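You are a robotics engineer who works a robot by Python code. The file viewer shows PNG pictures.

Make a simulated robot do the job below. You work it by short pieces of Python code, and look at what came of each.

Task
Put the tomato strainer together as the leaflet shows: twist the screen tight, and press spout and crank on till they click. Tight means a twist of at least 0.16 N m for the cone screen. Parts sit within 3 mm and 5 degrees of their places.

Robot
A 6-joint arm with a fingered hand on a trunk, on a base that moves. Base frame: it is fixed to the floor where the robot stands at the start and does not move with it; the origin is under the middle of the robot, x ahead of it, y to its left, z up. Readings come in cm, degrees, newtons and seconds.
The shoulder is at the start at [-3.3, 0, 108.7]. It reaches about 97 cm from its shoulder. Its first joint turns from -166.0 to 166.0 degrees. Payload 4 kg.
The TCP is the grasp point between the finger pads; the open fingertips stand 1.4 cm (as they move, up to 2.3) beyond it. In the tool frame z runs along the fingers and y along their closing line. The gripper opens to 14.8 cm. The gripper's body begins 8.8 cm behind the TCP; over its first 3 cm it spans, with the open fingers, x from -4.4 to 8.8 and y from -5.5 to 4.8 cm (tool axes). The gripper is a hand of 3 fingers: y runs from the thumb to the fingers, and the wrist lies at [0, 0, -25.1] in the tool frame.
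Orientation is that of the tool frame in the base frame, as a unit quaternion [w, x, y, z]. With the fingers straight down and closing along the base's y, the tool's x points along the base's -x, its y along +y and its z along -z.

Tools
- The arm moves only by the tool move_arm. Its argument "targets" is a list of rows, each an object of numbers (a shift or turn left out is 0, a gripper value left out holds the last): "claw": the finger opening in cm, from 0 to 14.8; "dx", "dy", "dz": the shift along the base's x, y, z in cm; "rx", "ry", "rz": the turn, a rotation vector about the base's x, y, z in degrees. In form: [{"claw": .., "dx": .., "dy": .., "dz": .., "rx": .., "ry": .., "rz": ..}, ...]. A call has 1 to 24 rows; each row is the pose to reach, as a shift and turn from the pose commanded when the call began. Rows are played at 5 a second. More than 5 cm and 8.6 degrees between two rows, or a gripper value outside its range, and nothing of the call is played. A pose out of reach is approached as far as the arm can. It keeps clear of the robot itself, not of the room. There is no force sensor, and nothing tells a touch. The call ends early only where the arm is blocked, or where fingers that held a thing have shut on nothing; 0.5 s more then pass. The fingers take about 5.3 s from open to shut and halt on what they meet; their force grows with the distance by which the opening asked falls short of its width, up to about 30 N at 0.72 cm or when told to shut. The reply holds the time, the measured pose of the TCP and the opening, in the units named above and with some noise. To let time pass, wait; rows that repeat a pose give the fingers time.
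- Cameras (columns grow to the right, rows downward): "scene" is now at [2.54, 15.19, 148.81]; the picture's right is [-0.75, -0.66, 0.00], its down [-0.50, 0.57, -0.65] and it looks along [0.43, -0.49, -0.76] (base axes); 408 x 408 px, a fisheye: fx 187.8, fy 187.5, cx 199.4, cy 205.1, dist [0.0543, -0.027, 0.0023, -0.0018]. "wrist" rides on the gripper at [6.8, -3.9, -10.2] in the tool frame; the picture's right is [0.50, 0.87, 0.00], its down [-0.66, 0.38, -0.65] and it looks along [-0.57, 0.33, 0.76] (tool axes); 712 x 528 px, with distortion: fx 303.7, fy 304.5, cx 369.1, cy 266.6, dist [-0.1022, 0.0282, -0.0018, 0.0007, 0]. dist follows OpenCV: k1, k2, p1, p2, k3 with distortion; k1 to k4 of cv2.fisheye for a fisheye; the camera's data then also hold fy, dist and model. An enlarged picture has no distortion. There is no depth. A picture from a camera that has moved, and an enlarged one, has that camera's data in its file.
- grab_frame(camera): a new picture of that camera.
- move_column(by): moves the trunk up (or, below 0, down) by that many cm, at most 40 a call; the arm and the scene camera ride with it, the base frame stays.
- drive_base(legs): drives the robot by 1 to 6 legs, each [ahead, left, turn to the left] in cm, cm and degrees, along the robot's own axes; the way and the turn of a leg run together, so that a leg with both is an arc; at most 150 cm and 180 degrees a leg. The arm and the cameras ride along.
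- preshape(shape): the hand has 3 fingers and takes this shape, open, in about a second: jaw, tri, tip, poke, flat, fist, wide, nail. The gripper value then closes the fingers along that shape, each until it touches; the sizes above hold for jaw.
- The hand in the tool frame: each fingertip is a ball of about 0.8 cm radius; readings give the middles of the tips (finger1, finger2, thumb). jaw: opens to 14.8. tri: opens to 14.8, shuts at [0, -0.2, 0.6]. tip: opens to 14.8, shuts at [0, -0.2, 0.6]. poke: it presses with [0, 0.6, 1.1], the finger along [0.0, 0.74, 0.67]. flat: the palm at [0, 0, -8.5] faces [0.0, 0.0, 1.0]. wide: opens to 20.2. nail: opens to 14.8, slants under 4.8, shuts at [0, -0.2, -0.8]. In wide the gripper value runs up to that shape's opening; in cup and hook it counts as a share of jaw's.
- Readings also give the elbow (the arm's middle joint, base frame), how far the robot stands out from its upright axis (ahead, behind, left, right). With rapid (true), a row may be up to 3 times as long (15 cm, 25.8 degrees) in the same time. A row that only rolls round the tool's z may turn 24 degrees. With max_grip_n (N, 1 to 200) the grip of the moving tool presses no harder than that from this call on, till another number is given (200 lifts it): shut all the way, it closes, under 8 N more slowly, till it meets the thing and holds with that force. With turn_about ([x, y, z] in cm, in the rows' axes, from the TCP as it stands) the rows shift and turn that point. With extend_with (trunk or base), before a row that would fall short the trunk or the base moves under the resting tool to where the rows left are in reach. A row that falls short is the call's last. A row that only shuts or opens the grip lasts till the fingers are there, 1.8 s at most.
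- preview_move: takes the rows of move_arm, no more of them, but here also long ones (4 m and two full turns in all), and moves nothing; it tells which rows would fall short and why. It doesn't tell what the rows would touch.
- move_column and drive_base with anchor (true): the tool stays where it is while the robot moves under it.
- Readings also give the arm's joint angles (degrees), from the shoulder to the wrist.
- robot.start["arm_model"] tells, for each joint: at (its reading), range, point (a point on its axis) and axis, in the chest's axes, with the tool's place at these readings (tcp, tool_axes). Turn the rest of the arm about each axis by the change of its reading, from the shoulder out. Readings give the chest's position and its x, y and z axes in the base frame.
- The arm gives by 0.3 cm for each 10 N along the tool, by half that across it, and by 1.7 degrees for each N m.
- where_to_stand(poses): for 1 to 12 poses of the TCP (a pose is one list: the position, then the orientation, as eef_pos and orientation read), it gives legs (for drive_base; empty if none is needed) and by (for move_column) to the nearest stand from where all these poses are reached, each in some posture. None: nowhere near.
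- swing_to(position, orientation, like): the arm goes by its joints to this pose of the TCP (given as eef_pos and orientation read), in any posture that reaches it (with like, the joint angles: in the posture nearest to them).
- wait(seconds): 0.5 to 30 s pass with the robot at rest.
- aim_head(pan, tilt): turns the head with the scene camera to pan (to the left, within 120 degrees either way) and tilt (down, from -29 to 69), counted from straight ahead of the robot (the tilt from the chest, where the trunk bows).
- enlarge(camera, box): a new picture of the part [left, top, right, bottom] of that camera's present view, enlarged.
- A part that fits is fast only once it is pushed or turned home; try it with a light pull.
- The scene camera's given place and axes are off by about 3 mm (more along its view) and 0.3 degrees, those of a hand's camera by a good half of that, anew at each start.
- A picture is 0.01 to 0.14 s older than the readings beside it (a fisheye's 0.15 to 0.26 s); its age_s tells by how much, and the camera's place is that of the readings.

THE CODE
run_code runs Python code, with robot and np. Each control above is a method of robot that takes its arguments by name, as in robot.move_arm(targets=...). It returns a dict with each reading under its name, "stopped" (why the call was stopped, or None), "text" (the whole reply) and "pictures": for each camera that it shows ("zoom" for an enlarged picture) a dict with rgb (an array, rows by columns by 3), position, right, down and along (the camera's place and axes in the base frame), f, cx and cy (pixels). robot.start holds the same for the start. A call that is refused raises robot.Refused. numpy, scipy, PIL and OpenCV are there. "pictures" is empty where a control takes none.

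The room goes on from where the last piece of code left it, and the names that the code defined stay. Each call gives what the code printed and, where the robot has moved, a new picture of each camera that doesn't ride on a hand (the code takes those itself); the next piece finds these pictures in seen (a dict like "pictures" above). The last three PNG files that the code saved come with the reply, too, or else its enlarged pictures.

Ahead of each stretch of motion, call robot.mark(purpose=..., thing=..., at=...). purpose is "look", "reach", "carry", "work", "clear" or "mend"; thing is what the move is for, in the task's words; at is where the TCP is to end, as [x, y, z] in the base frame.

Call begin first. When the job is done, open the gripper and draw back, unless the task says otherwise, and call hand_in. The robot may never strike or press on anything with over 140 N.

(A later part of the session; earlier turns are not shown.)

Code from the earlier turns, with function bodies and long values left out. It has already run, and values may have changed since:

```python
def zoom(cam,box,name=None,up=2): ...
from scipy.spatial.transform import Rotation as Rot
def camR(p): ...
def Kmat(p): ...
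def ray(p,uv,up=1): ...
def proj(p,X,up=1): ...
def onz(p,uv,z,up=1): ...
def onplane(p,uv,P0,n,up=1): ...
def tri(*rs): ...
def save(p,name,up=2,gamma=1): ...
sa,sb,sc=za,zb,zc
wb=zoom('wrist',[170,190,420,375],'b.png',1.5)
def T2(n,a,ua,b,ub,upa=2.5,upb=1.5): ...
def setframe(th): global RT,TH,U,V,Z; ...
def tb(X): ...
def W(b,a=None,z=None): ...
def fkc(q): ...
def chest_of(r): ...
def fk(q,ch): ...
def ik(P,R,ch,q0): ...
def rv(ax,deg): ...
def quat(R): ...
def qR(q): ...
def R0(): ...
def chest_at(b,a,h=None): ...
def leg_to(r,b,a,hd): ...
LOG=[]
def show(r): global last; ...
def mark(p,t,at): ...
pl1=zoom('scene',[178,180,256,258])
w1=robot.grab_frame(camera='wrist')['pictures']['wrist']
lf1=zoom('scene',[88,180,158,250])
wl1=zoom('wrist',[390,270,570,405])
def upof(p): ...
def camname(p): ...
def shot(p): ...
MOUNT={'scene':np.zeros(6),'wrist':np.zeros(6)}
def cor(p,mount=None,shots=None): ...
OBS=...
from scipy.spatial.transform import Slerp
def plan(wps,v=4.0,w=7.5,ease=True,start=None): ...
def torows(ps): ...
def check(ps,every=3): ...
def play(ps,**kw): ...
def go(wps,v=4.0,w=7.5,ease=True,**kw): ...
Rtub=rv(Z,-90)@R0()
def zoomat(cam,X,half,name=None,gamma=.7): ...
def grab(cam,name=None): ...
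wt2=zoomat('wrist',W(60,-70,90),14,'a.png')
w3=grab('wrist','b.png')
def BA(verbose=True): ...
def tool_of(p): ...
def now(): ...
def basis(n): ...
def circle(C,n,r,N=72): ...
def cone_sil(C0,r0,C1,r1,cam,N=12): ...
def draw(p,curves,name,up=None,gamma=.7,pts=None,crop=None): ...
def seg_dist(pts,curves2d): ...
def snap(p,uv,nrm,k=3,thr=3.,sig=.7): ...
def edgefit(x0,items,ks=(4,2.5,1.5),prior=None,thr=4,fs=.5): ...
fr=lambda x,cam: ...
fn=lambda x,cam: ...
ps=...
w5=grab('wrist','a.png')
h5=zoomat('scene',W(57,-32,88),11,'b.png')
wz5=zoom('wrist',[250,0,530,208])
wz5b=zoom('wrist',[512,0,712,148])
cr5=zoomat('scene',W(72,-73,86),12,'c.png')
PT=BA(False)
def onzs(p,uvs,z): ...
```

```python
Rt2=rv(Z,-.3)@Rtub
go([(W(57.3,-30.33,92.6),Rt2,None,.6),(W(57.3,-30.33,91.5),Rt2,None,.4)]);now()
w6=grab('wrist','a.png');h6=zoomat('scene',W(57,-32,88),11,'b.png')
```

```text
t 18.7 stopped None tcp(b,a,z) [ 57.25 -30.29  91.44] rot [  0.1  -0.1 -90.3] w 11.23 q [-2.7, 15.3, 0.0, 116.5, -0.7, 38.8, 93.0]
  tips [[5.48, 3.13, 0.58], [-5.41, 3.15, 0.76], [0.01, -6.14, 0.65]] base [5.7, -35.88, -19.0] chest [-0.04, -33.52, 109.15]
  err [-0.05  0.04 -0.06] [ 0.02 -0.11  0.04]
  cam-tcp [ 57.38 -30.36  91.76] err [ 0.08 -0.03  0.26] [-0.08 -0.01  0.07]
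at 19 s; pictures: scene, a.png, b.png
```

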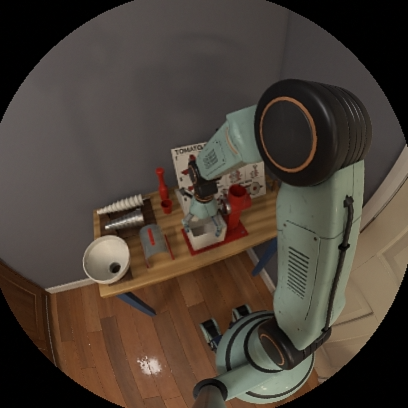

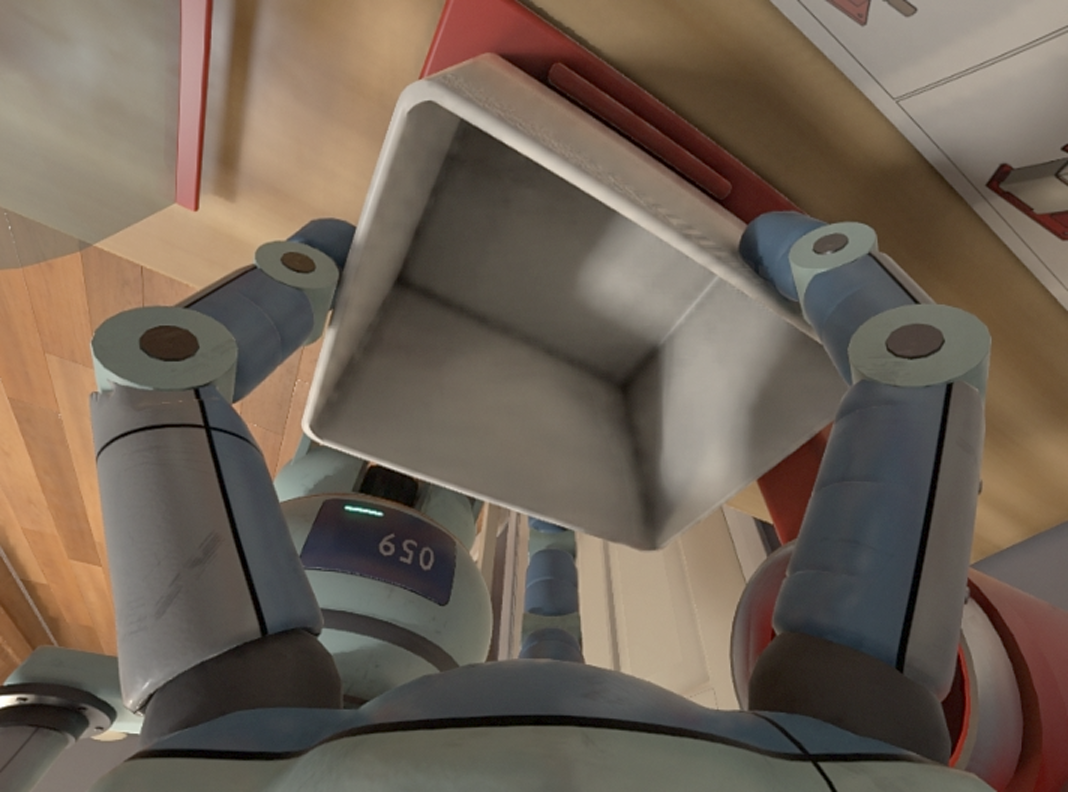

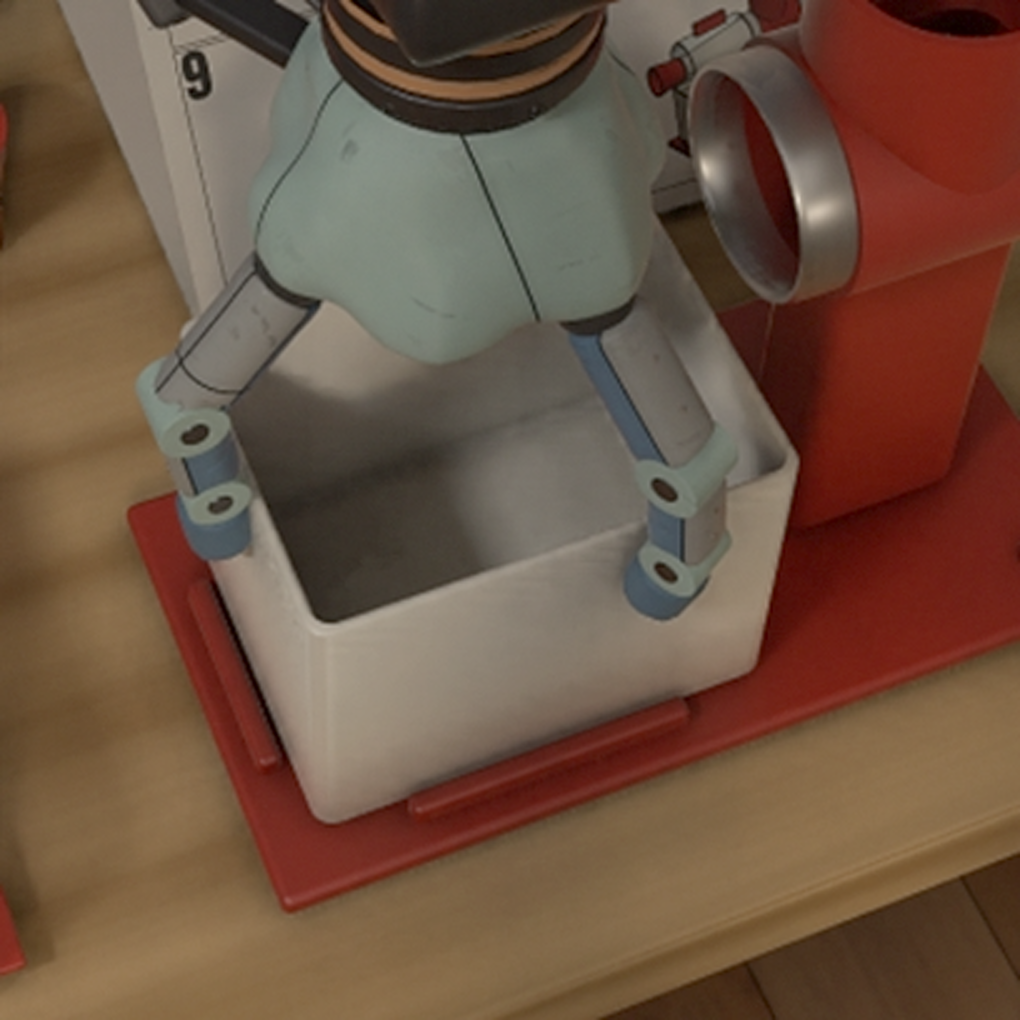

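```python
lf2=zoomat('scene',W(78,-2,87),14,'a.png')
def sil_r(p,uv,A0,ax):
    o,d=ray(cor(p),uv,upof(p));n=np.cross(d,ax);n/=np.linalg.norm(n);r=(o-A0)@n
    t=np.linalg.lstsq(np.stack([ax,-d],1),o-A0-r*n,rcond=None)[0];return round(float(t[0]),2),round(float(r),2)
A0,A1=PT['shaft'],PT['atip'];ax=(A1-A0)/np.linalg.norm(A1-A0);print(tb(A0),tb(A1),np.linalg.norm(A1-A0))
top=[(793,234),(728,250),(671,266),(610,282),(549,297),(489,321),(429,345),(369,369),(307,394),(245,420),(180,445)]
bot=[(833,376),(800,384),(680,418),(619,434),(558,449),(494,458),(428,468),(362,478),(226,498),(190,502)]
val=[(760,261),(700,275),(640,291),(580,307),(520,325),(460,348),(400,371),(340,395),(277,419),(210,441)]
print([sil_r(lf1,u,A0,ax) for u in top]);print([sil_r(lf1,u,A0,ax) for u in bot]);print([sil_r(lf1,u,A0,ax) for u in val])
print('shaft',[sil_r(lf1,u,A0,ax) for u in [(850,282),(905,267),(856,306),(915,290)]])
# screen: x = b,a,z of the big end, b,z of the small end
def scr_curves(C,n,cam,g):
    P=lambda s:C+n*s
    return cone_sil(P(0.1),g[0],P(g[1]-.1),g[0],cam,4)+cone_sil(P(g[1]+.8),g[2],P(g[4]-1),g[3],cam,14)+cone_sil(P(g[4]+.6),g[5],P(g[6]-.1),g[5],cam,4)
for p,pts in ((lf1,[(740,424),(790,411),(801,637),(329,607),(297,615),(326,711),(355,707),(338,588),(381,709),(737,440),(356,592),(790,627),(388,698)]),):
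    print([sil_r(p,u,W(73.2,0,87.3),U) for u in pts])
```

```text
[ 82.067 -14.896  87.441] [82.256 10.017 87.523] 24.913726125309115
[(3.58, 2.63), (5.87, 2.66), (7.87, 2.63), (9.98, 2.62), (12.05, 2.66), (14.15, 2.38), (16.23, 2.11), (18.28, 1.84), (20.38, 1.55), (22.46, 1.24), (24.59, 0.99)]
[(3.69, -2.66), (4.86, -2.62), (9.11, -2.64), (11.21, -2.61), (13.28, -2.54), (15.36, -2.25), (17.48, -1.97), (19.57, -1.7), (23.78, -1.13), (24.86, -0.94)]
[(4.94, 2.0), (7.03, 2.06), (9.12, 2.05), (11.18, 2.05), (13.23, 1.97), (15.31, 1.73), (17.37, 1.5), (19.41, 1.23), (21.51, 1.0), (23.69, 0.86)]
shaft [(2.17, 0.44), (0.17, 0.45), (2.21, -0.45), (0.06, -0.45)]
[(-8.08, 3.28), (-9.73, 3.23), (-7.92, -4.12), (5.49, 1.31), (6.44, 1.36), (6.48, -1.84), (5.65, -1.99), (5.06, 1.81), (4.94, -2.29), (-7.84, 2.8), (4.6, 1.53), (-7.68, -3.69), (4.65, -2.02)]
at 19 s; pictures: a.png
```

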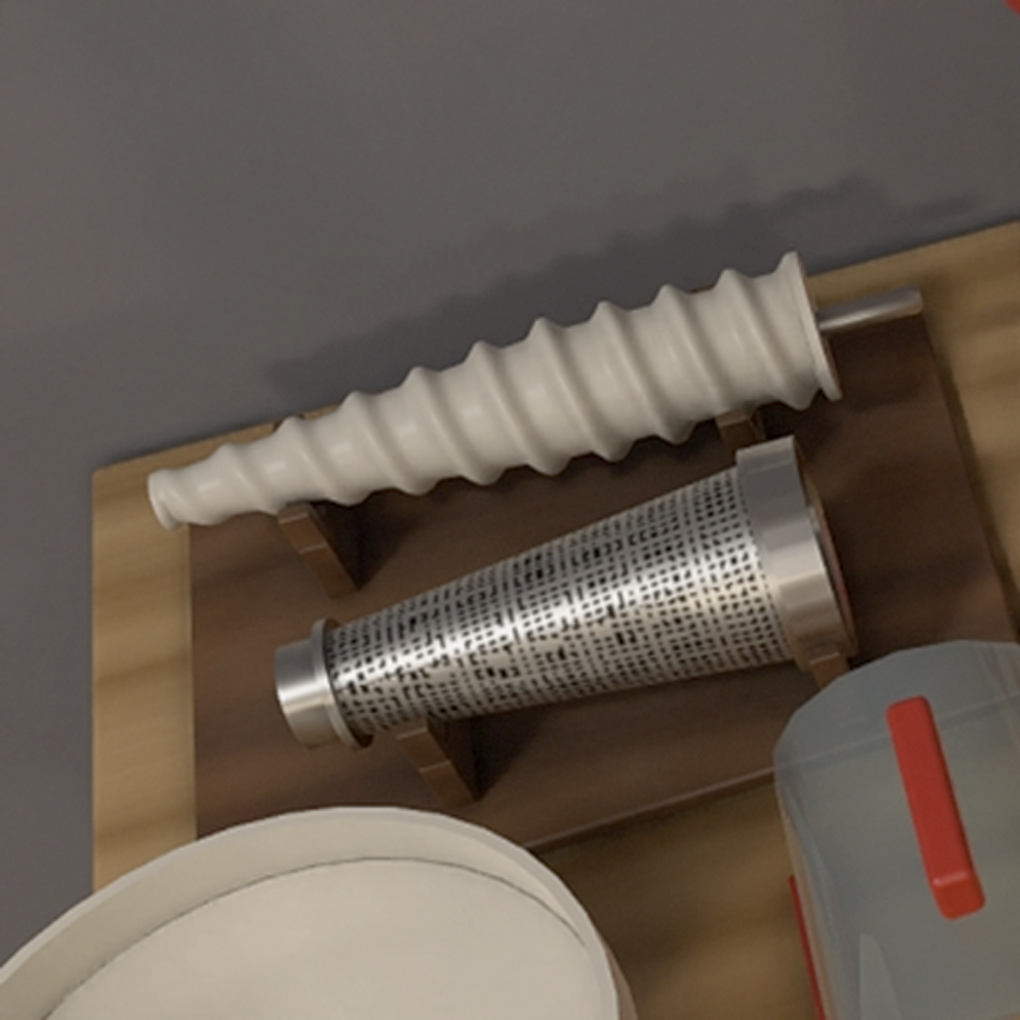

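```python
def intool(p,X): P,R=tool_of(p);return (np.array(X)-P)@R
def thumb(p,uv,x=.85):
    P,R=tool_of(p);return intool(p,onplane(cor(p),uv,P+R[:,0]*x,R[:,0],1.5)).round(2)
for p,uvs in ((w1,[(190,342),(220,229)]),(w3,[(158,342),(243,240)]),(w5,[(167,343),(295,261)])): print([thumb(p,u) for u in uvs])
P,R=tool_of(w5);print([intool(w5,onplane(cor(h5),u,P-R[:,0]*.85,R[:,0],2.5)).round(2) for u in [(168,417),(195,490)]])
def axis_of(x):
    C=W(x[0],x[1],x[2]);n=W(np.radians(x[3]),1,np.radians(x[4]));return C,n/np.linalg.norm(n)
def fs_(x,cam):
    C,n=axis_of(x);return cone_sil(C+2.6*n,x[5],C+13.5*n,x[6],cam,20)
def fo_(x,cam):
    C,n=axis_of(x);return [circle(C,n,x[7])]
xs,E=edgefit([72.7,-9.7,87.3,1,0,3.2,1.9,3.7],[(lf1,fs_),(lf2,fs_),(wb,fs_),(wl1,fs_),(sa,fs_,lambda u,v:v<505),(wl1,fo_),(wb,fo_,lambda u,v:u<380)],ks=(3,2,1.5))
C,n=axis_of(xs)
def scr_draw(C,n,cam): return cone_sil(C+1.8*n,3.28,C+14.5*n,1.77,cam)+[circle(C,n,3.7),circle(C+1.8*n,n,3.7),circle(C+14.7*n,n,2.05),circle(C+16.2*n,n,1.6)]
for p,nm,e in ((lf1,'a.png',E[0]),(wl1,'b.png',np.r_[E[3],E[5]]),(wb,'c.png',E[2])): draw(p,scr_draw(C,n,cor(p)['position']),nm,pts=e)
print('cradle',tb(tri(ray(cor(lf1),(323,478),2.5),ray(cor(wl1),(565,591),1.5))[0]),tb(tri(ray(cor(lf1),(343,514),2.5),ray(cor(wl1),(561,563),1.5))[0]))
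print('back edge',onzs(lf1,[(117,445),(1015,203)],81.95))
```

```text
[array([ 0.85, -6.51, -4.72]), array([ 0.85, -7.72, -1.67])]
[array([ 0.85, -6.82, -4.96]), array([ 0.85, -7.27, -1.69])]
[array([ 0.85, -6.72, -4.91]), array([ 0.85, -6.26, -1.61])]
[array([-0.85, -6.75, -4.51]), array([-0.85, -6.28, -1.21])]
fit [72.618 -9.768 87.299  0.249  0.643  3.152  1.819  3.695] [(40, 0.02), (40, 0.14), (39, 0.44), (38, 0.26), (21, 0.54), (68, 0.09), (43, 0.22)]
cradle [80.572  5.601 87.358] [80.151  5.535 85.911]
back edge [[ 90.2   14.33  81.95]
 [ 90.04 -19.74  81.95]]
at 19 s; pictures: a.png, b.png, c.png
```

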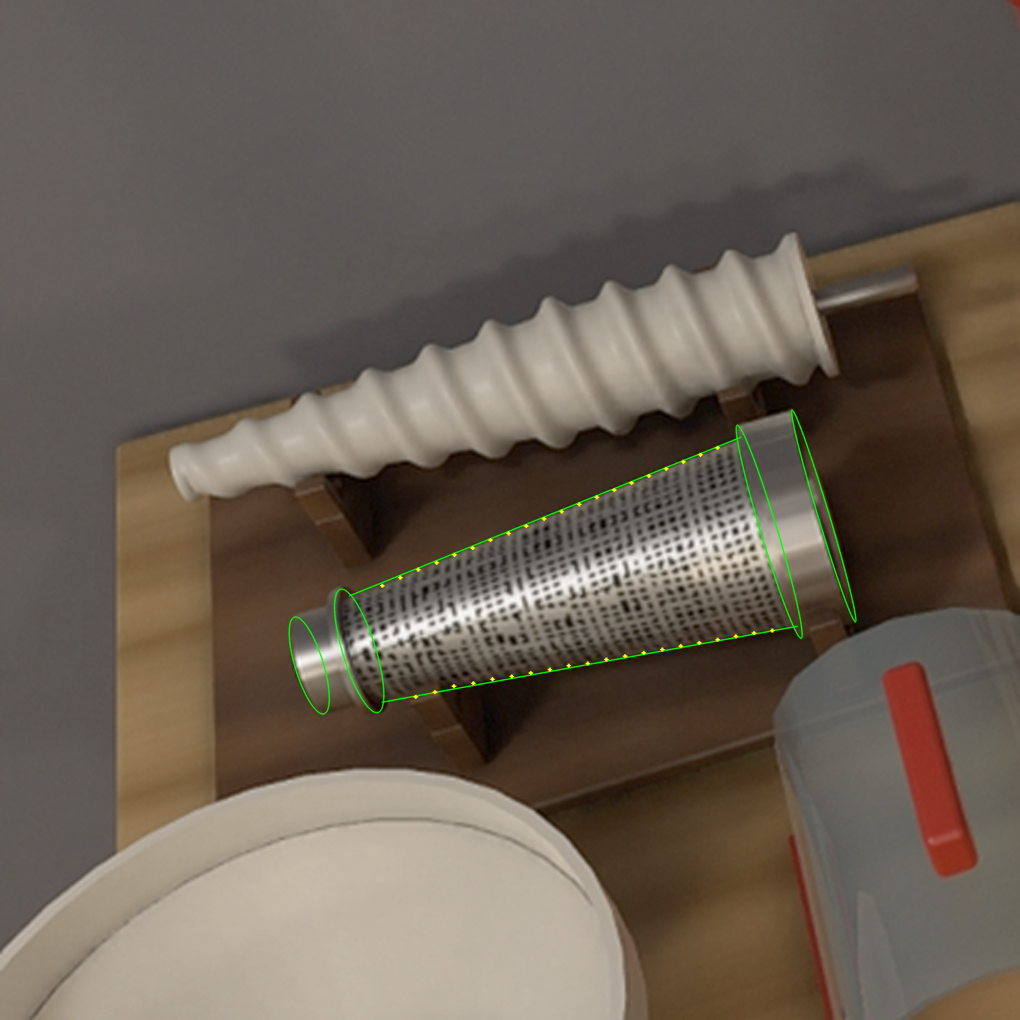

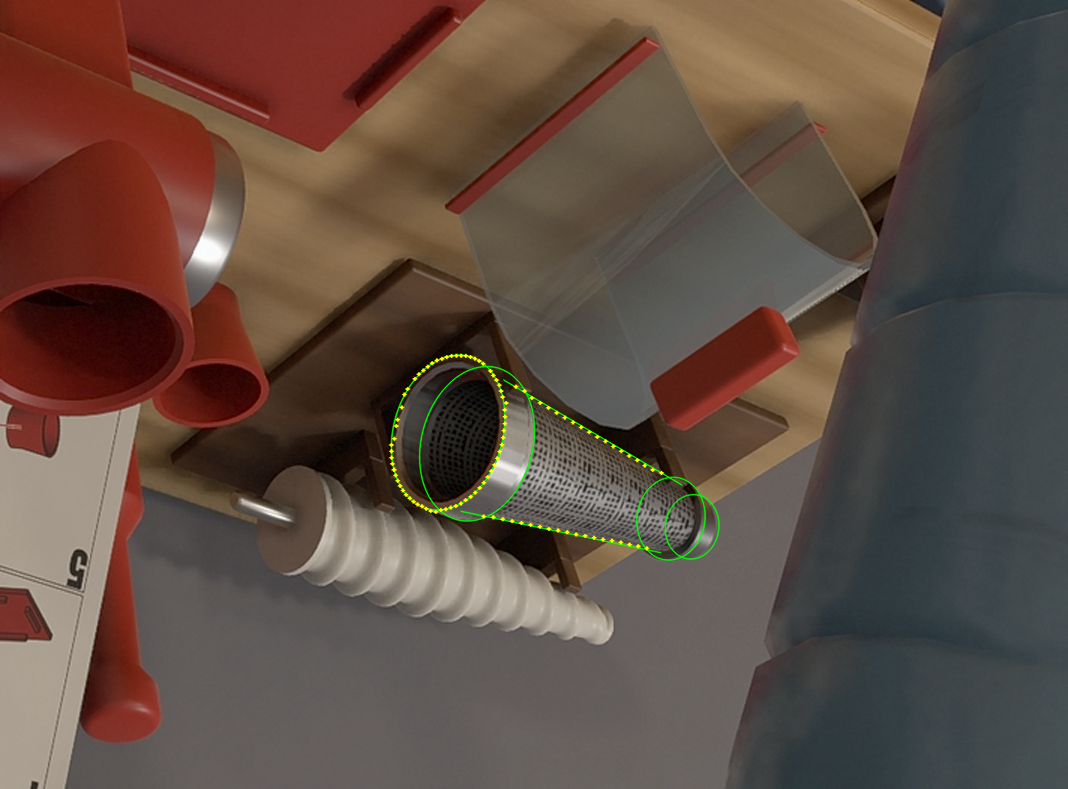

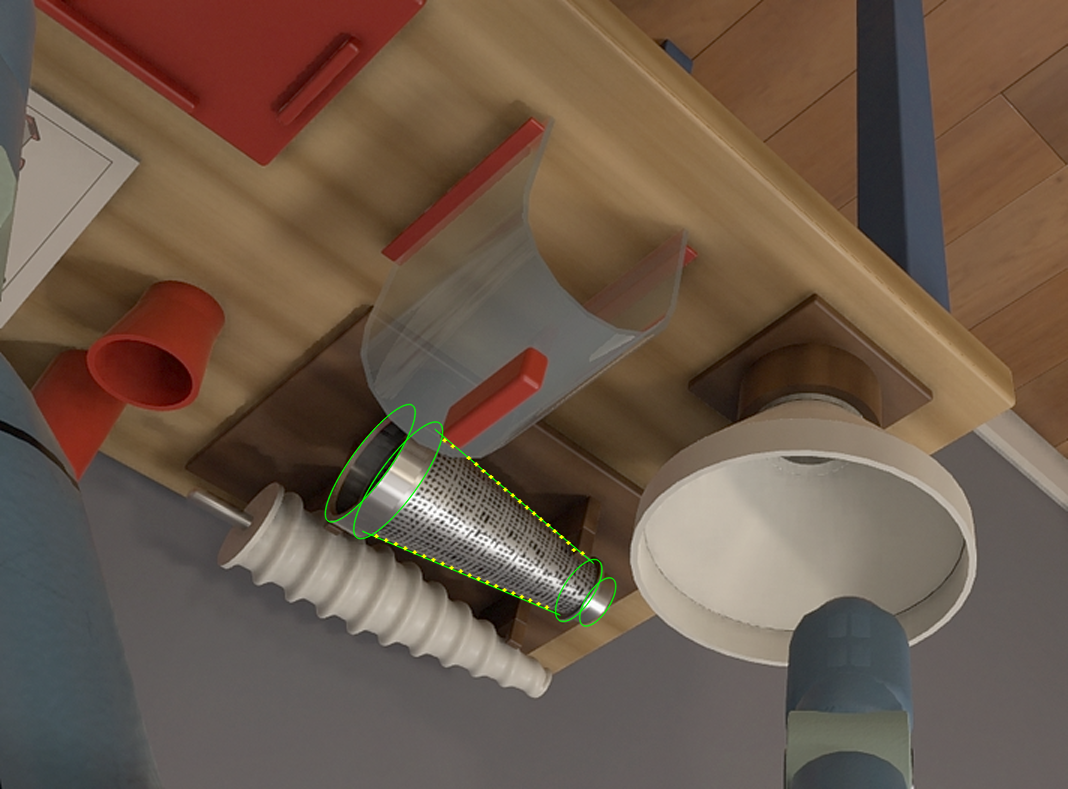

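```python
def aug_grasp(A0,ax,s=17.7,tilt=25,zt=.4,y0=-.87):
    yaw=np.degrees(np.arctan2(-tb(ax)[0],tb(ax)[1]))
    R=rv(ax,-tilt)@rv(Z,7.6+yaw)@R0();return A0+s*ax-R@np.array([0,y0,zt]),R
Pg,Rg=aug_grasp(A0,ax);print(tb(Pg))
check([(Pg,Rg,None),(Pg-7*Rg[:,2],Rg,None)],1)
mark('clear','tub',W(57.3,-30,96))
ps=[(W(57.3,-30.33,91.65),Rt2,13.3)]+plan([(W(57.3,-30.2,96),Rt2,None,2.5)],start=(W(57.3,-30.33,91.65),Rt2),ease=False)
Rm=Slerp([0,1],Rot.from_matrix([Rt2,Rg]))(.3).as_matrix()
ps2=plan([(W(62,-21,102),Rm,7.8),(Pg-7*Rg[:,2],Rg,7.8)],start=ps[-1][:2]);check(ps2)
```

```text
[82.815  2.913 88.226]
0 [82.8  2.9 88.2] [-32.  56.   0.  51. -24.  46.  37.] 0.0 True wrist [ 72.2   3.  111. ]
1 [79.9  2.9 94.6] [-34.  46.   0.  60. -25.  47.  39.] 0.0 True wrist [ 69.2   3.  117.3]
0 [ 57.8 -29.   97.1] [ -5.  10.   0. 113.  -2.  47.  92.] 0.0 True wrist [ 57.5 -28.7 122.2]
3 [ 61.2 -22.5 101.8] [-16.  10.   0. 105. -10.  52.  87.] 0.0 True wrist [ 58.7 -20.6 126.7]
6 [ 65.4 -15.5 101.9] [-24.  16.   0.  97. -17.  51.  78.] 0.0 True wrist [ 60.4 -13.  126.4]
9 [ 70.6  -8.3 100.8] [-30.  25.   0.  86. -23.  50.  66.] 0.0 True wrist [ 63.   -6.1 124.6]
12 [76.6 -0.8 97.4] [-33.  38.   0.  70. -25.  48.  49.] 0.0 True wrist [ 66.9   0.1 120.5]
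14 [79.9  2.9 94.6] [-34.  46.   0.  60. -25.  47.  39.] 0.0 True wrist [ 69.2   3.  117.3]
at 19 s; pictures: none, as the robot has not moved
```

```python
play(ps)
mark('reach','auger (spiral)',Pg)
play(ps2);now()
w7=grab('wrist','a.png');wz7=zoomat('wrist',W(82.2,3,87.4),7,'b.png');h7=zoomat('scene',W(57,-34,91),12,'c.png')
```

```text
t 19.8 stopped None tcp(b,a,z) [ 57.11 -30.03  96.08] rot [  0.1  -0.1 -90.3] w 13.04 q [-3.0, 10.6, 0.0, 114.6, -0.7, 45.4, 93.2]
  tips [[6.49, 3.75, 0.65], [-6.52, 3.72, 0.61], [0.05, -7.53, 0.61]] base [5.7, -35.88, -19.0] chest [-0.02, -33.52, 109.14]
  err [-0.19  0.17  0.08] [ 0.02 -0.11  0.04]
t 23.2 stopped None tcp(b,a,z) [79.87  2.95 94.31] rot [ -2.1 -24.8   6.9] w 7.81 q [-33.7, 46.6, 0.0, 59.3, -25.3, 47.7, 38.9]
  tips [[4.07, 2.38, 0.57], [-4.15, 2.36, 0.54], [0.01, -4.67, 0.59]] base [5.69, -35.88, -19.0] chest [-0.03, -33.52, 109.15]
  err [ 0.02  0.01 -0.26] [-0.31  0.09 -0.12]
  cam-tcp [79.93  2.99 94.45] err [ 0.08  0.05 -0.12] [-0.34  0.08 -0.02]
at 23 s; pictures: scene, a.png, b.png, c.png
```

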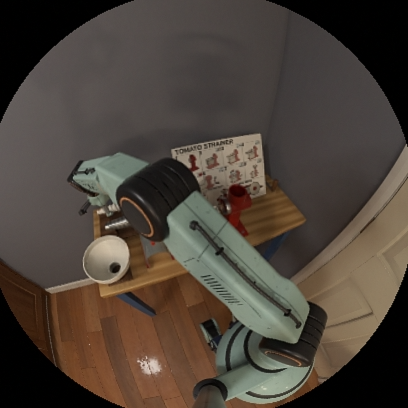

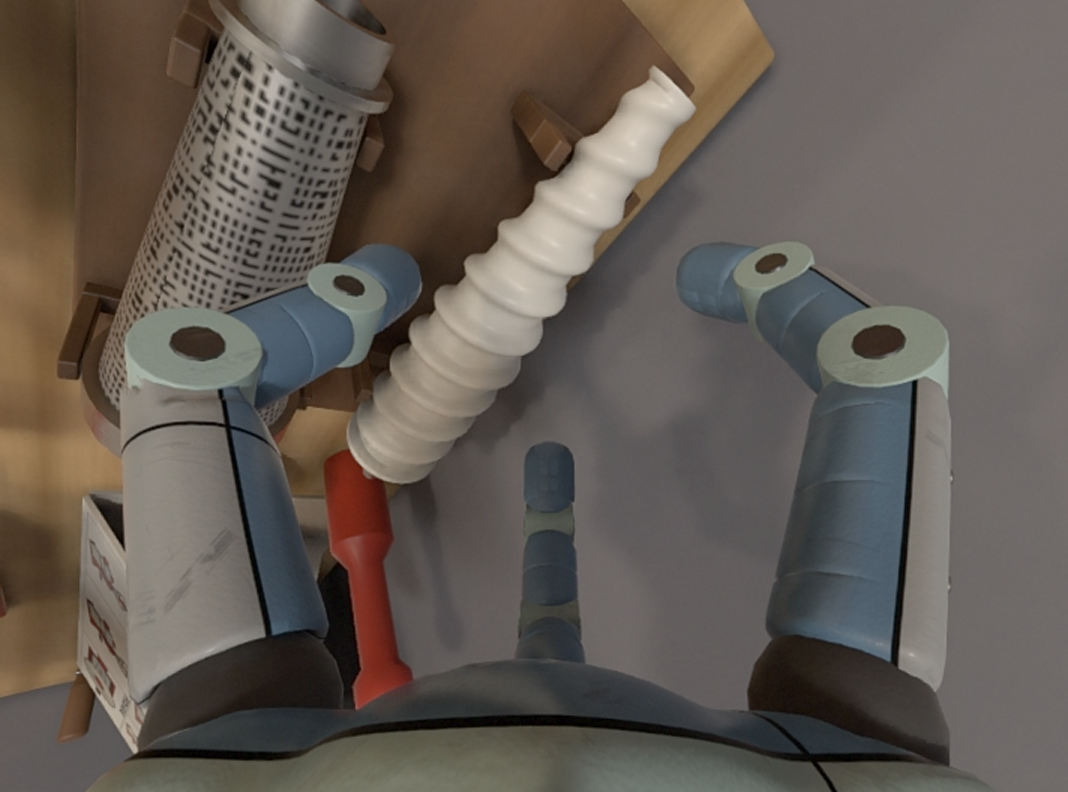

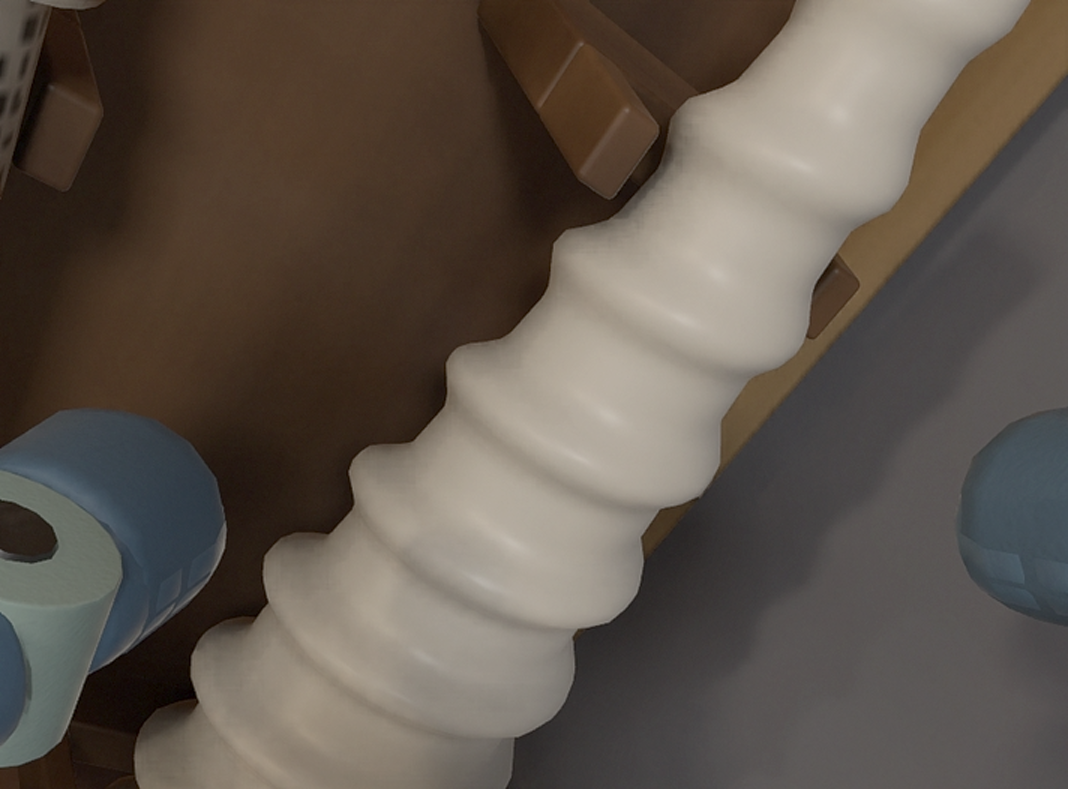

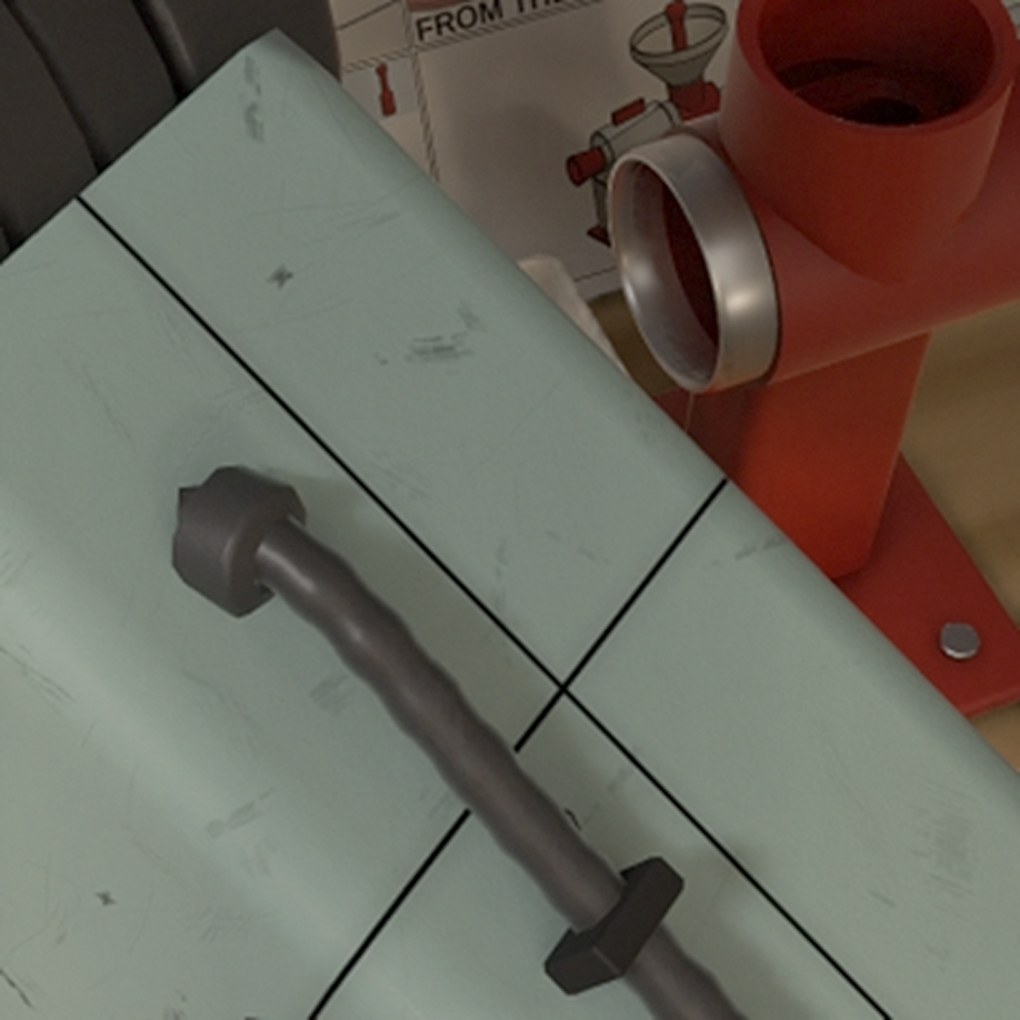

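```python
wz7b=zoom('wrist',[380,0,530,111]);save(wz7b,'c.png',1.5,.7)
def aug_curves(A0,ax,cam):
    P=lambda s:A0+s*ax
    return cone_sil(P(0),.45,P(3.6),.45,cam,4)+cone_sil(P(3.6),2.63,P(12.4),2.63,cam)+cone_sil(P(12.4),2.63,P(24.9),.97,cam)+[circle(P(3.6),ax,2.63),circle(P(24.9),ax,.97),circle(P(0),ax,.45)]
draw(w7,aug_curves(A0,ax,cor(w7)['position'])+scr_draw(C,n,cor(w7)['position']),'a.png')
draw(wz7,aug_curves(A0,ax,cor(w7)['position']),'b.png')
for z in (87.0,87.3,87.6): print(onzs(wz7,[(632,101),(657,128),(608,198),(579,173),(858,286),(815,338)],z).tolist())
print([thumb(w7,u) for u in [(197,343),(348,285)]])
```

```text
[[80.94, 6.74, 87.0], [81.42, 6.67, 87.0], [81.42, 5.71, 87.0], [80.89, 5.76, 87.0], [85.57, 6.59, 87.0], [85.59, 5.69, 87.0]]
[[80.75, 6.79, 87.3], [81.22, 6.72, 87.3], [81.22, 5.78, 87.3], [80.71, 5.83, 87.3], [85.29, 6.64, 87.3], [85.31, 5.76, 87.3]]
[[80.56, 6.84, 87.6], [81.03, 6.78, 87.6], [81.03, 5.85, 87.6], [80.52, 5.9, 87.6], [85.01, 6.7, 87.6], [85.02, 5.83, 87.6]]
[array([ 0.85, -6.42, -4.69]), array([ 0.85, -5.15, -1.6 ])]
at 23 s; pictures: c.png, a.png, b.png
```

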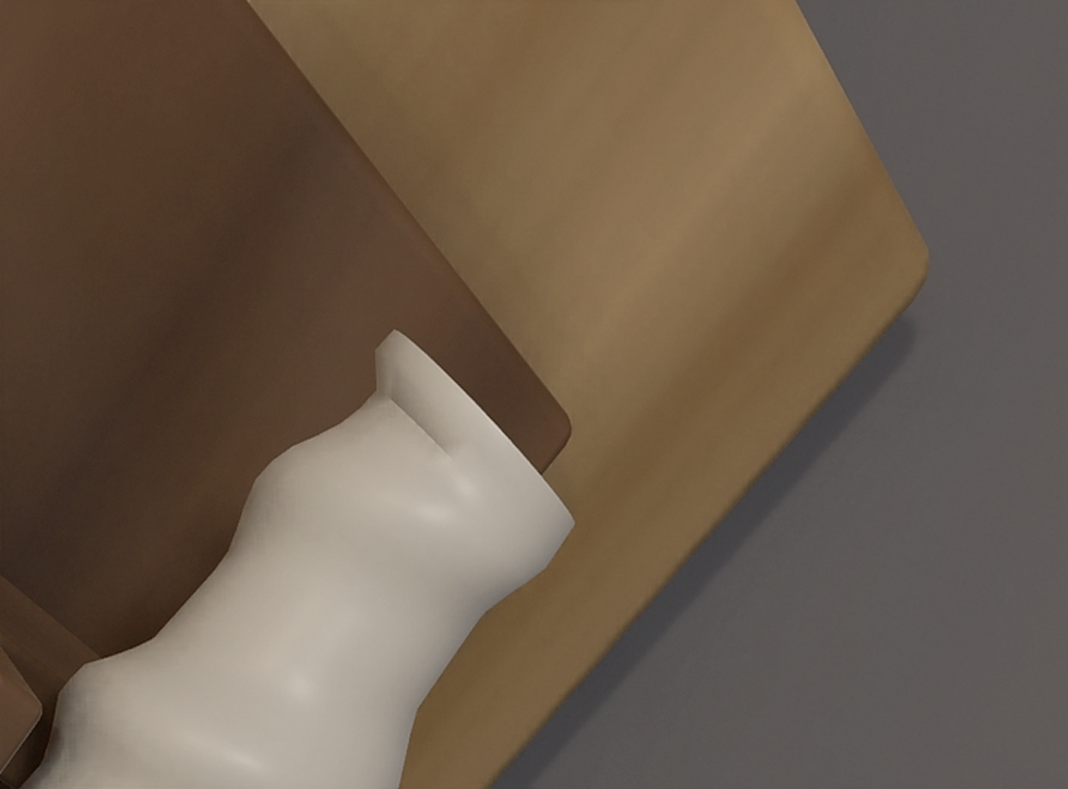

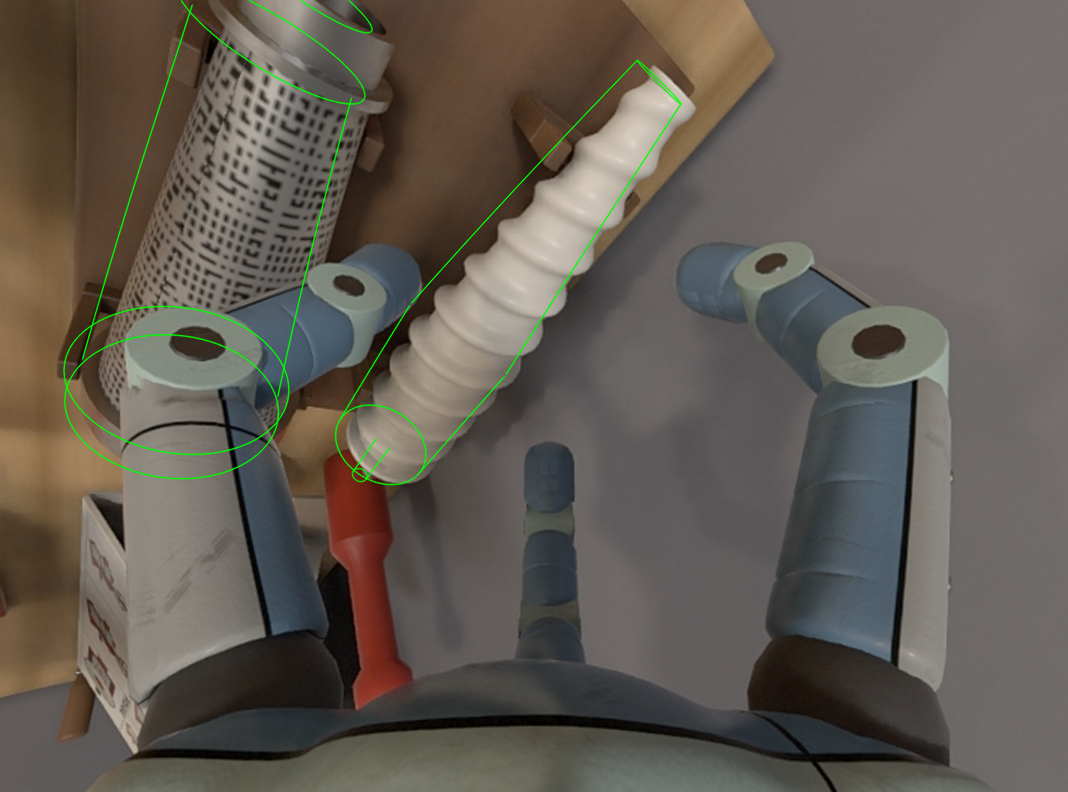

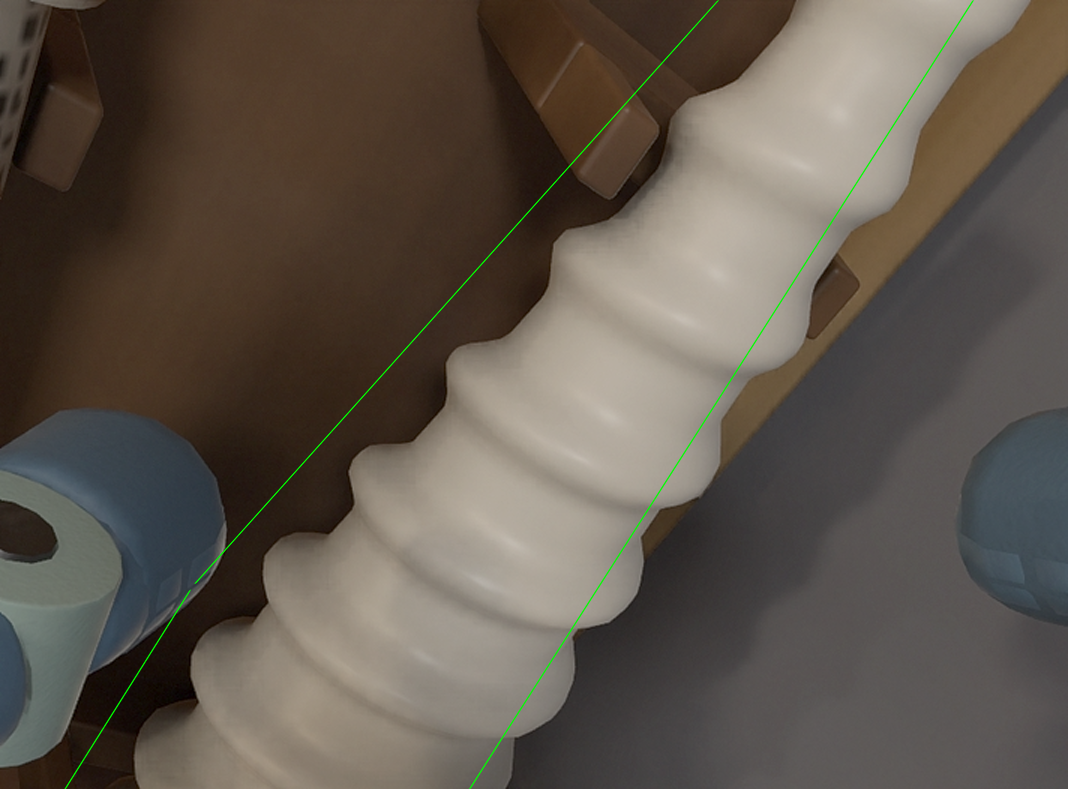

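```python
OBS['atip'].append((wz7b,(487,428)))
OBS['tray']=[(wz7b,(569,425)),(sa,(132,459))]
OBS['tcorner']=[(wz7b,(931,282)),(sa,(31,458)),(lf1,(117,447))]
PT=BA()
wz7c=zoom('wrist',[20,300,320,522]);save(wz7c,'a.png',1.5,.7)
wz7d=zoom('wrist',[270,285,470,433]);save(wz7d,'b.png',1.5,.7)
print(wz7d['f'],wz7d['cx'],wz7d['cy'])
```

```text
{'scene': array([ 0.419, -0.408, -0.067,  0.282, -0.101, -0.214]), 'wrist': array([ 0.218,  0.339, -0.109, -0.118, -0.008,  0.017])} [0.148 0.172 0.162 0.081 0.092 0.062 0.065 0.172 0.145 0.083 0.079 0.054]
screw [ 52.65 -46.59  83.57] [0.05 0.05 0.22] [0.6 0.6 0.3 0.4 0.3]
nl [ 50.91 -23.29  83.19] [0.08 0.07 0.22] [0.7 1.2 0.4 0.8]
fl [ 63.69 -23.36  83.12] [0.1  0.08 0.22] [0.5 0.7 0.2 1. ]
nr [ 50.83 -48.4   83.09] [0.04 0.05 0.22] [0.5 0.7 0.5 0.5 0.2]
spout [ 75.9  -21.08  87.68] [0.14 0.09 0.22] [1.2 1.6 0.2 0.8]
neck [ 57.06 -42.59 105.06] [0.08 0.07 0.2 ] [0.2 1.9 0.9 0.4]
shaft [ 82.15 -14.83  87.99] [0.16 0.09 0.22] [0.8 0.2 0.5 1.4]
atip [82.55 10.25 88.04] [0.17 0.07 0.23] [1.6 2.1 0.6 1.6 0.6]
leafL [ 68.81 -28.34  83.6 ] [0.22 0.16 0.36] [1.2 0.8 0.3]
leafdot [ 69.85 -62.87  87.09] [0.12 0.1  0.28] [0.8 1.3 1.1]
ghn [ 54.7  -11.13  95.13] [0.09 0.08 0.2 ] [0.4 2.6 0.9 0.5]
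ghf [ 60.43 -11.27  95.19] [0.1  0.07 0.2 ] [0.7 0.6 0.4 0.6]
tubnl [ 53.56 -63.35  92.45] [0.06 0.05 0.24] [2.7 1.9 1.2 1.9]
tubfl [ 62.95 -63.39  92.61] [0.09 0.11 0.24] [0.3 0.7 2.3 1.7]
tubfr [ 62.98 -75.88  92.45] [0.08 0.09 0.26] [1.1 1.2 1.9 2.6]
tubnr [ 53.45 -75.88  92.45] [0.07 0.08 0.27] [1.1 2.  1.8 3.2]
ptop [ 84.09 -21.96  99.86] [0.14 0.09 0.2 ] [0.7 0.1 0.6]
hub [ 77.83 -74.46  85.46] [0.28 0.22 0.41] [0.2 0.2]
leafR [ 68.01 -68.55  83.65] [0.13 0.18 0.36] [0. 0.]
leafM [ 68.57 -38.32  83.78] [0.07 0.12 0.26] [1.  2.1 0.8 0.4]
tray [86.81 11.1  83.67] [0.32 0.09 0.41] [0.2 0.6]
tcorner [90.36 14.51 82.59] [0.32 0.06 0.34] [0.4 0.3 1.1]
1029.5 353.3 -62.4
at 23 s; pictures: a.png, b.png
```

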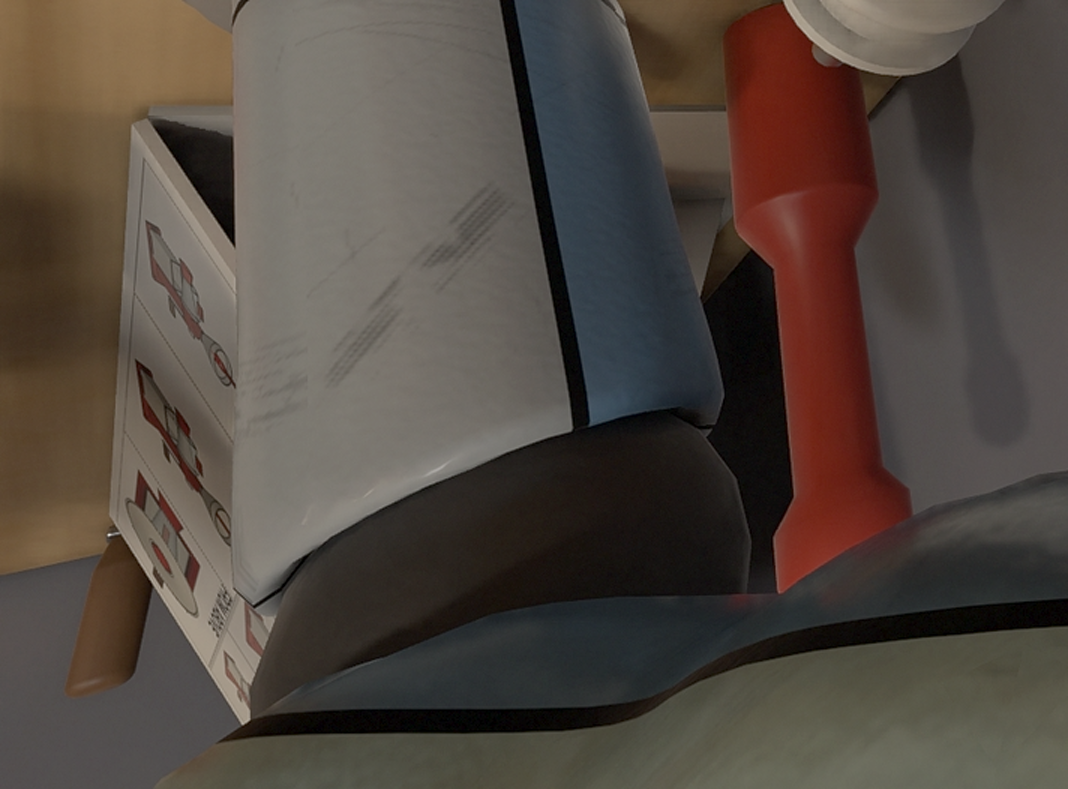

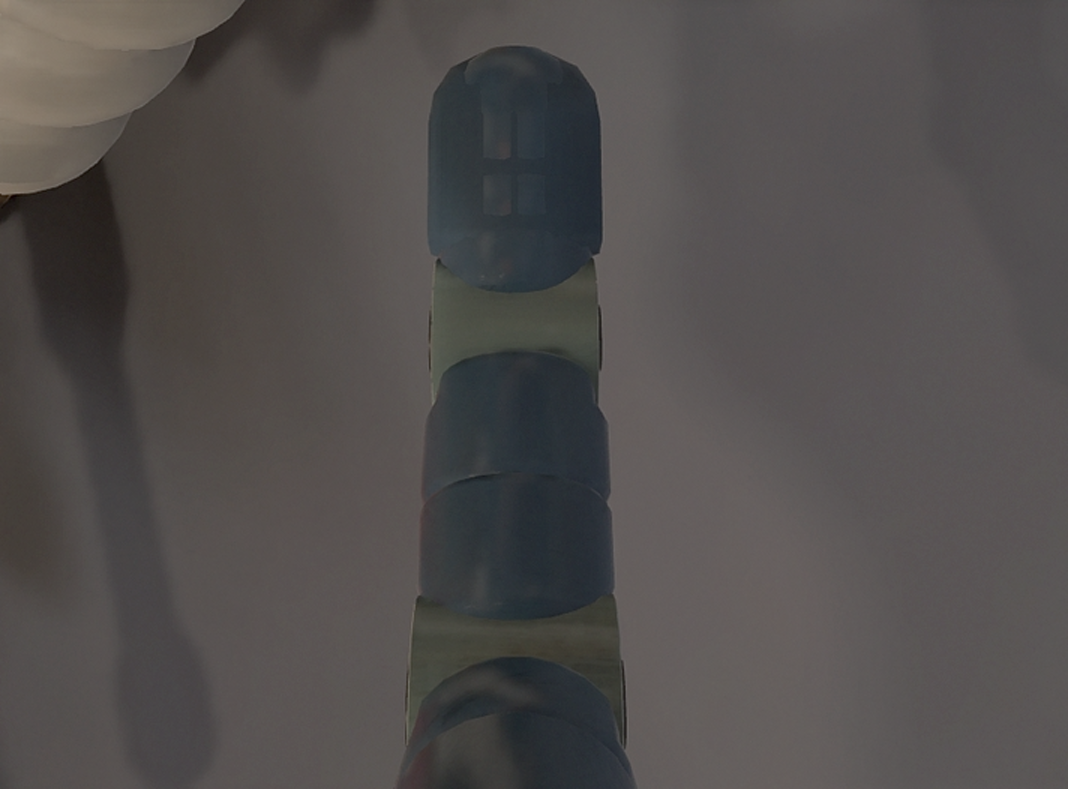

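```python
ft1=zoom('wrist',[185,145,305,234]);ft2=zoom('wrist',[435,145,555,234])
P,R=tool_of(w7);tips=np.array([[4.09,2.36,.6],[-4.09,2.36,.6],[0,-4.72,.6]])
def balls(p,tips,P,R,r=.8):
    cam=cor(p)['position'];return [circle(P+R@t,P+R@t-cam,r) for t in tips]
bak=dict(MOUNT);MOUNT['wrist']=np.array([.13,.09,0,-.12,0,0])
draw(ft1,balls(ft1,tips,P,R),'a.png');draw(ft2,balls(ft2,tips,P,R),'b.png');draw(wz7d,balls(wz7d,tips,P,R),'c.png');MOUNT.update(bak)
print(np.mean([np.array(l['fingertips'])[:,2] for l in LOG],0))
```

```text
[0.63  0.63  0.636]
at 23 s; pictures: a.png, b.png, c.png
```

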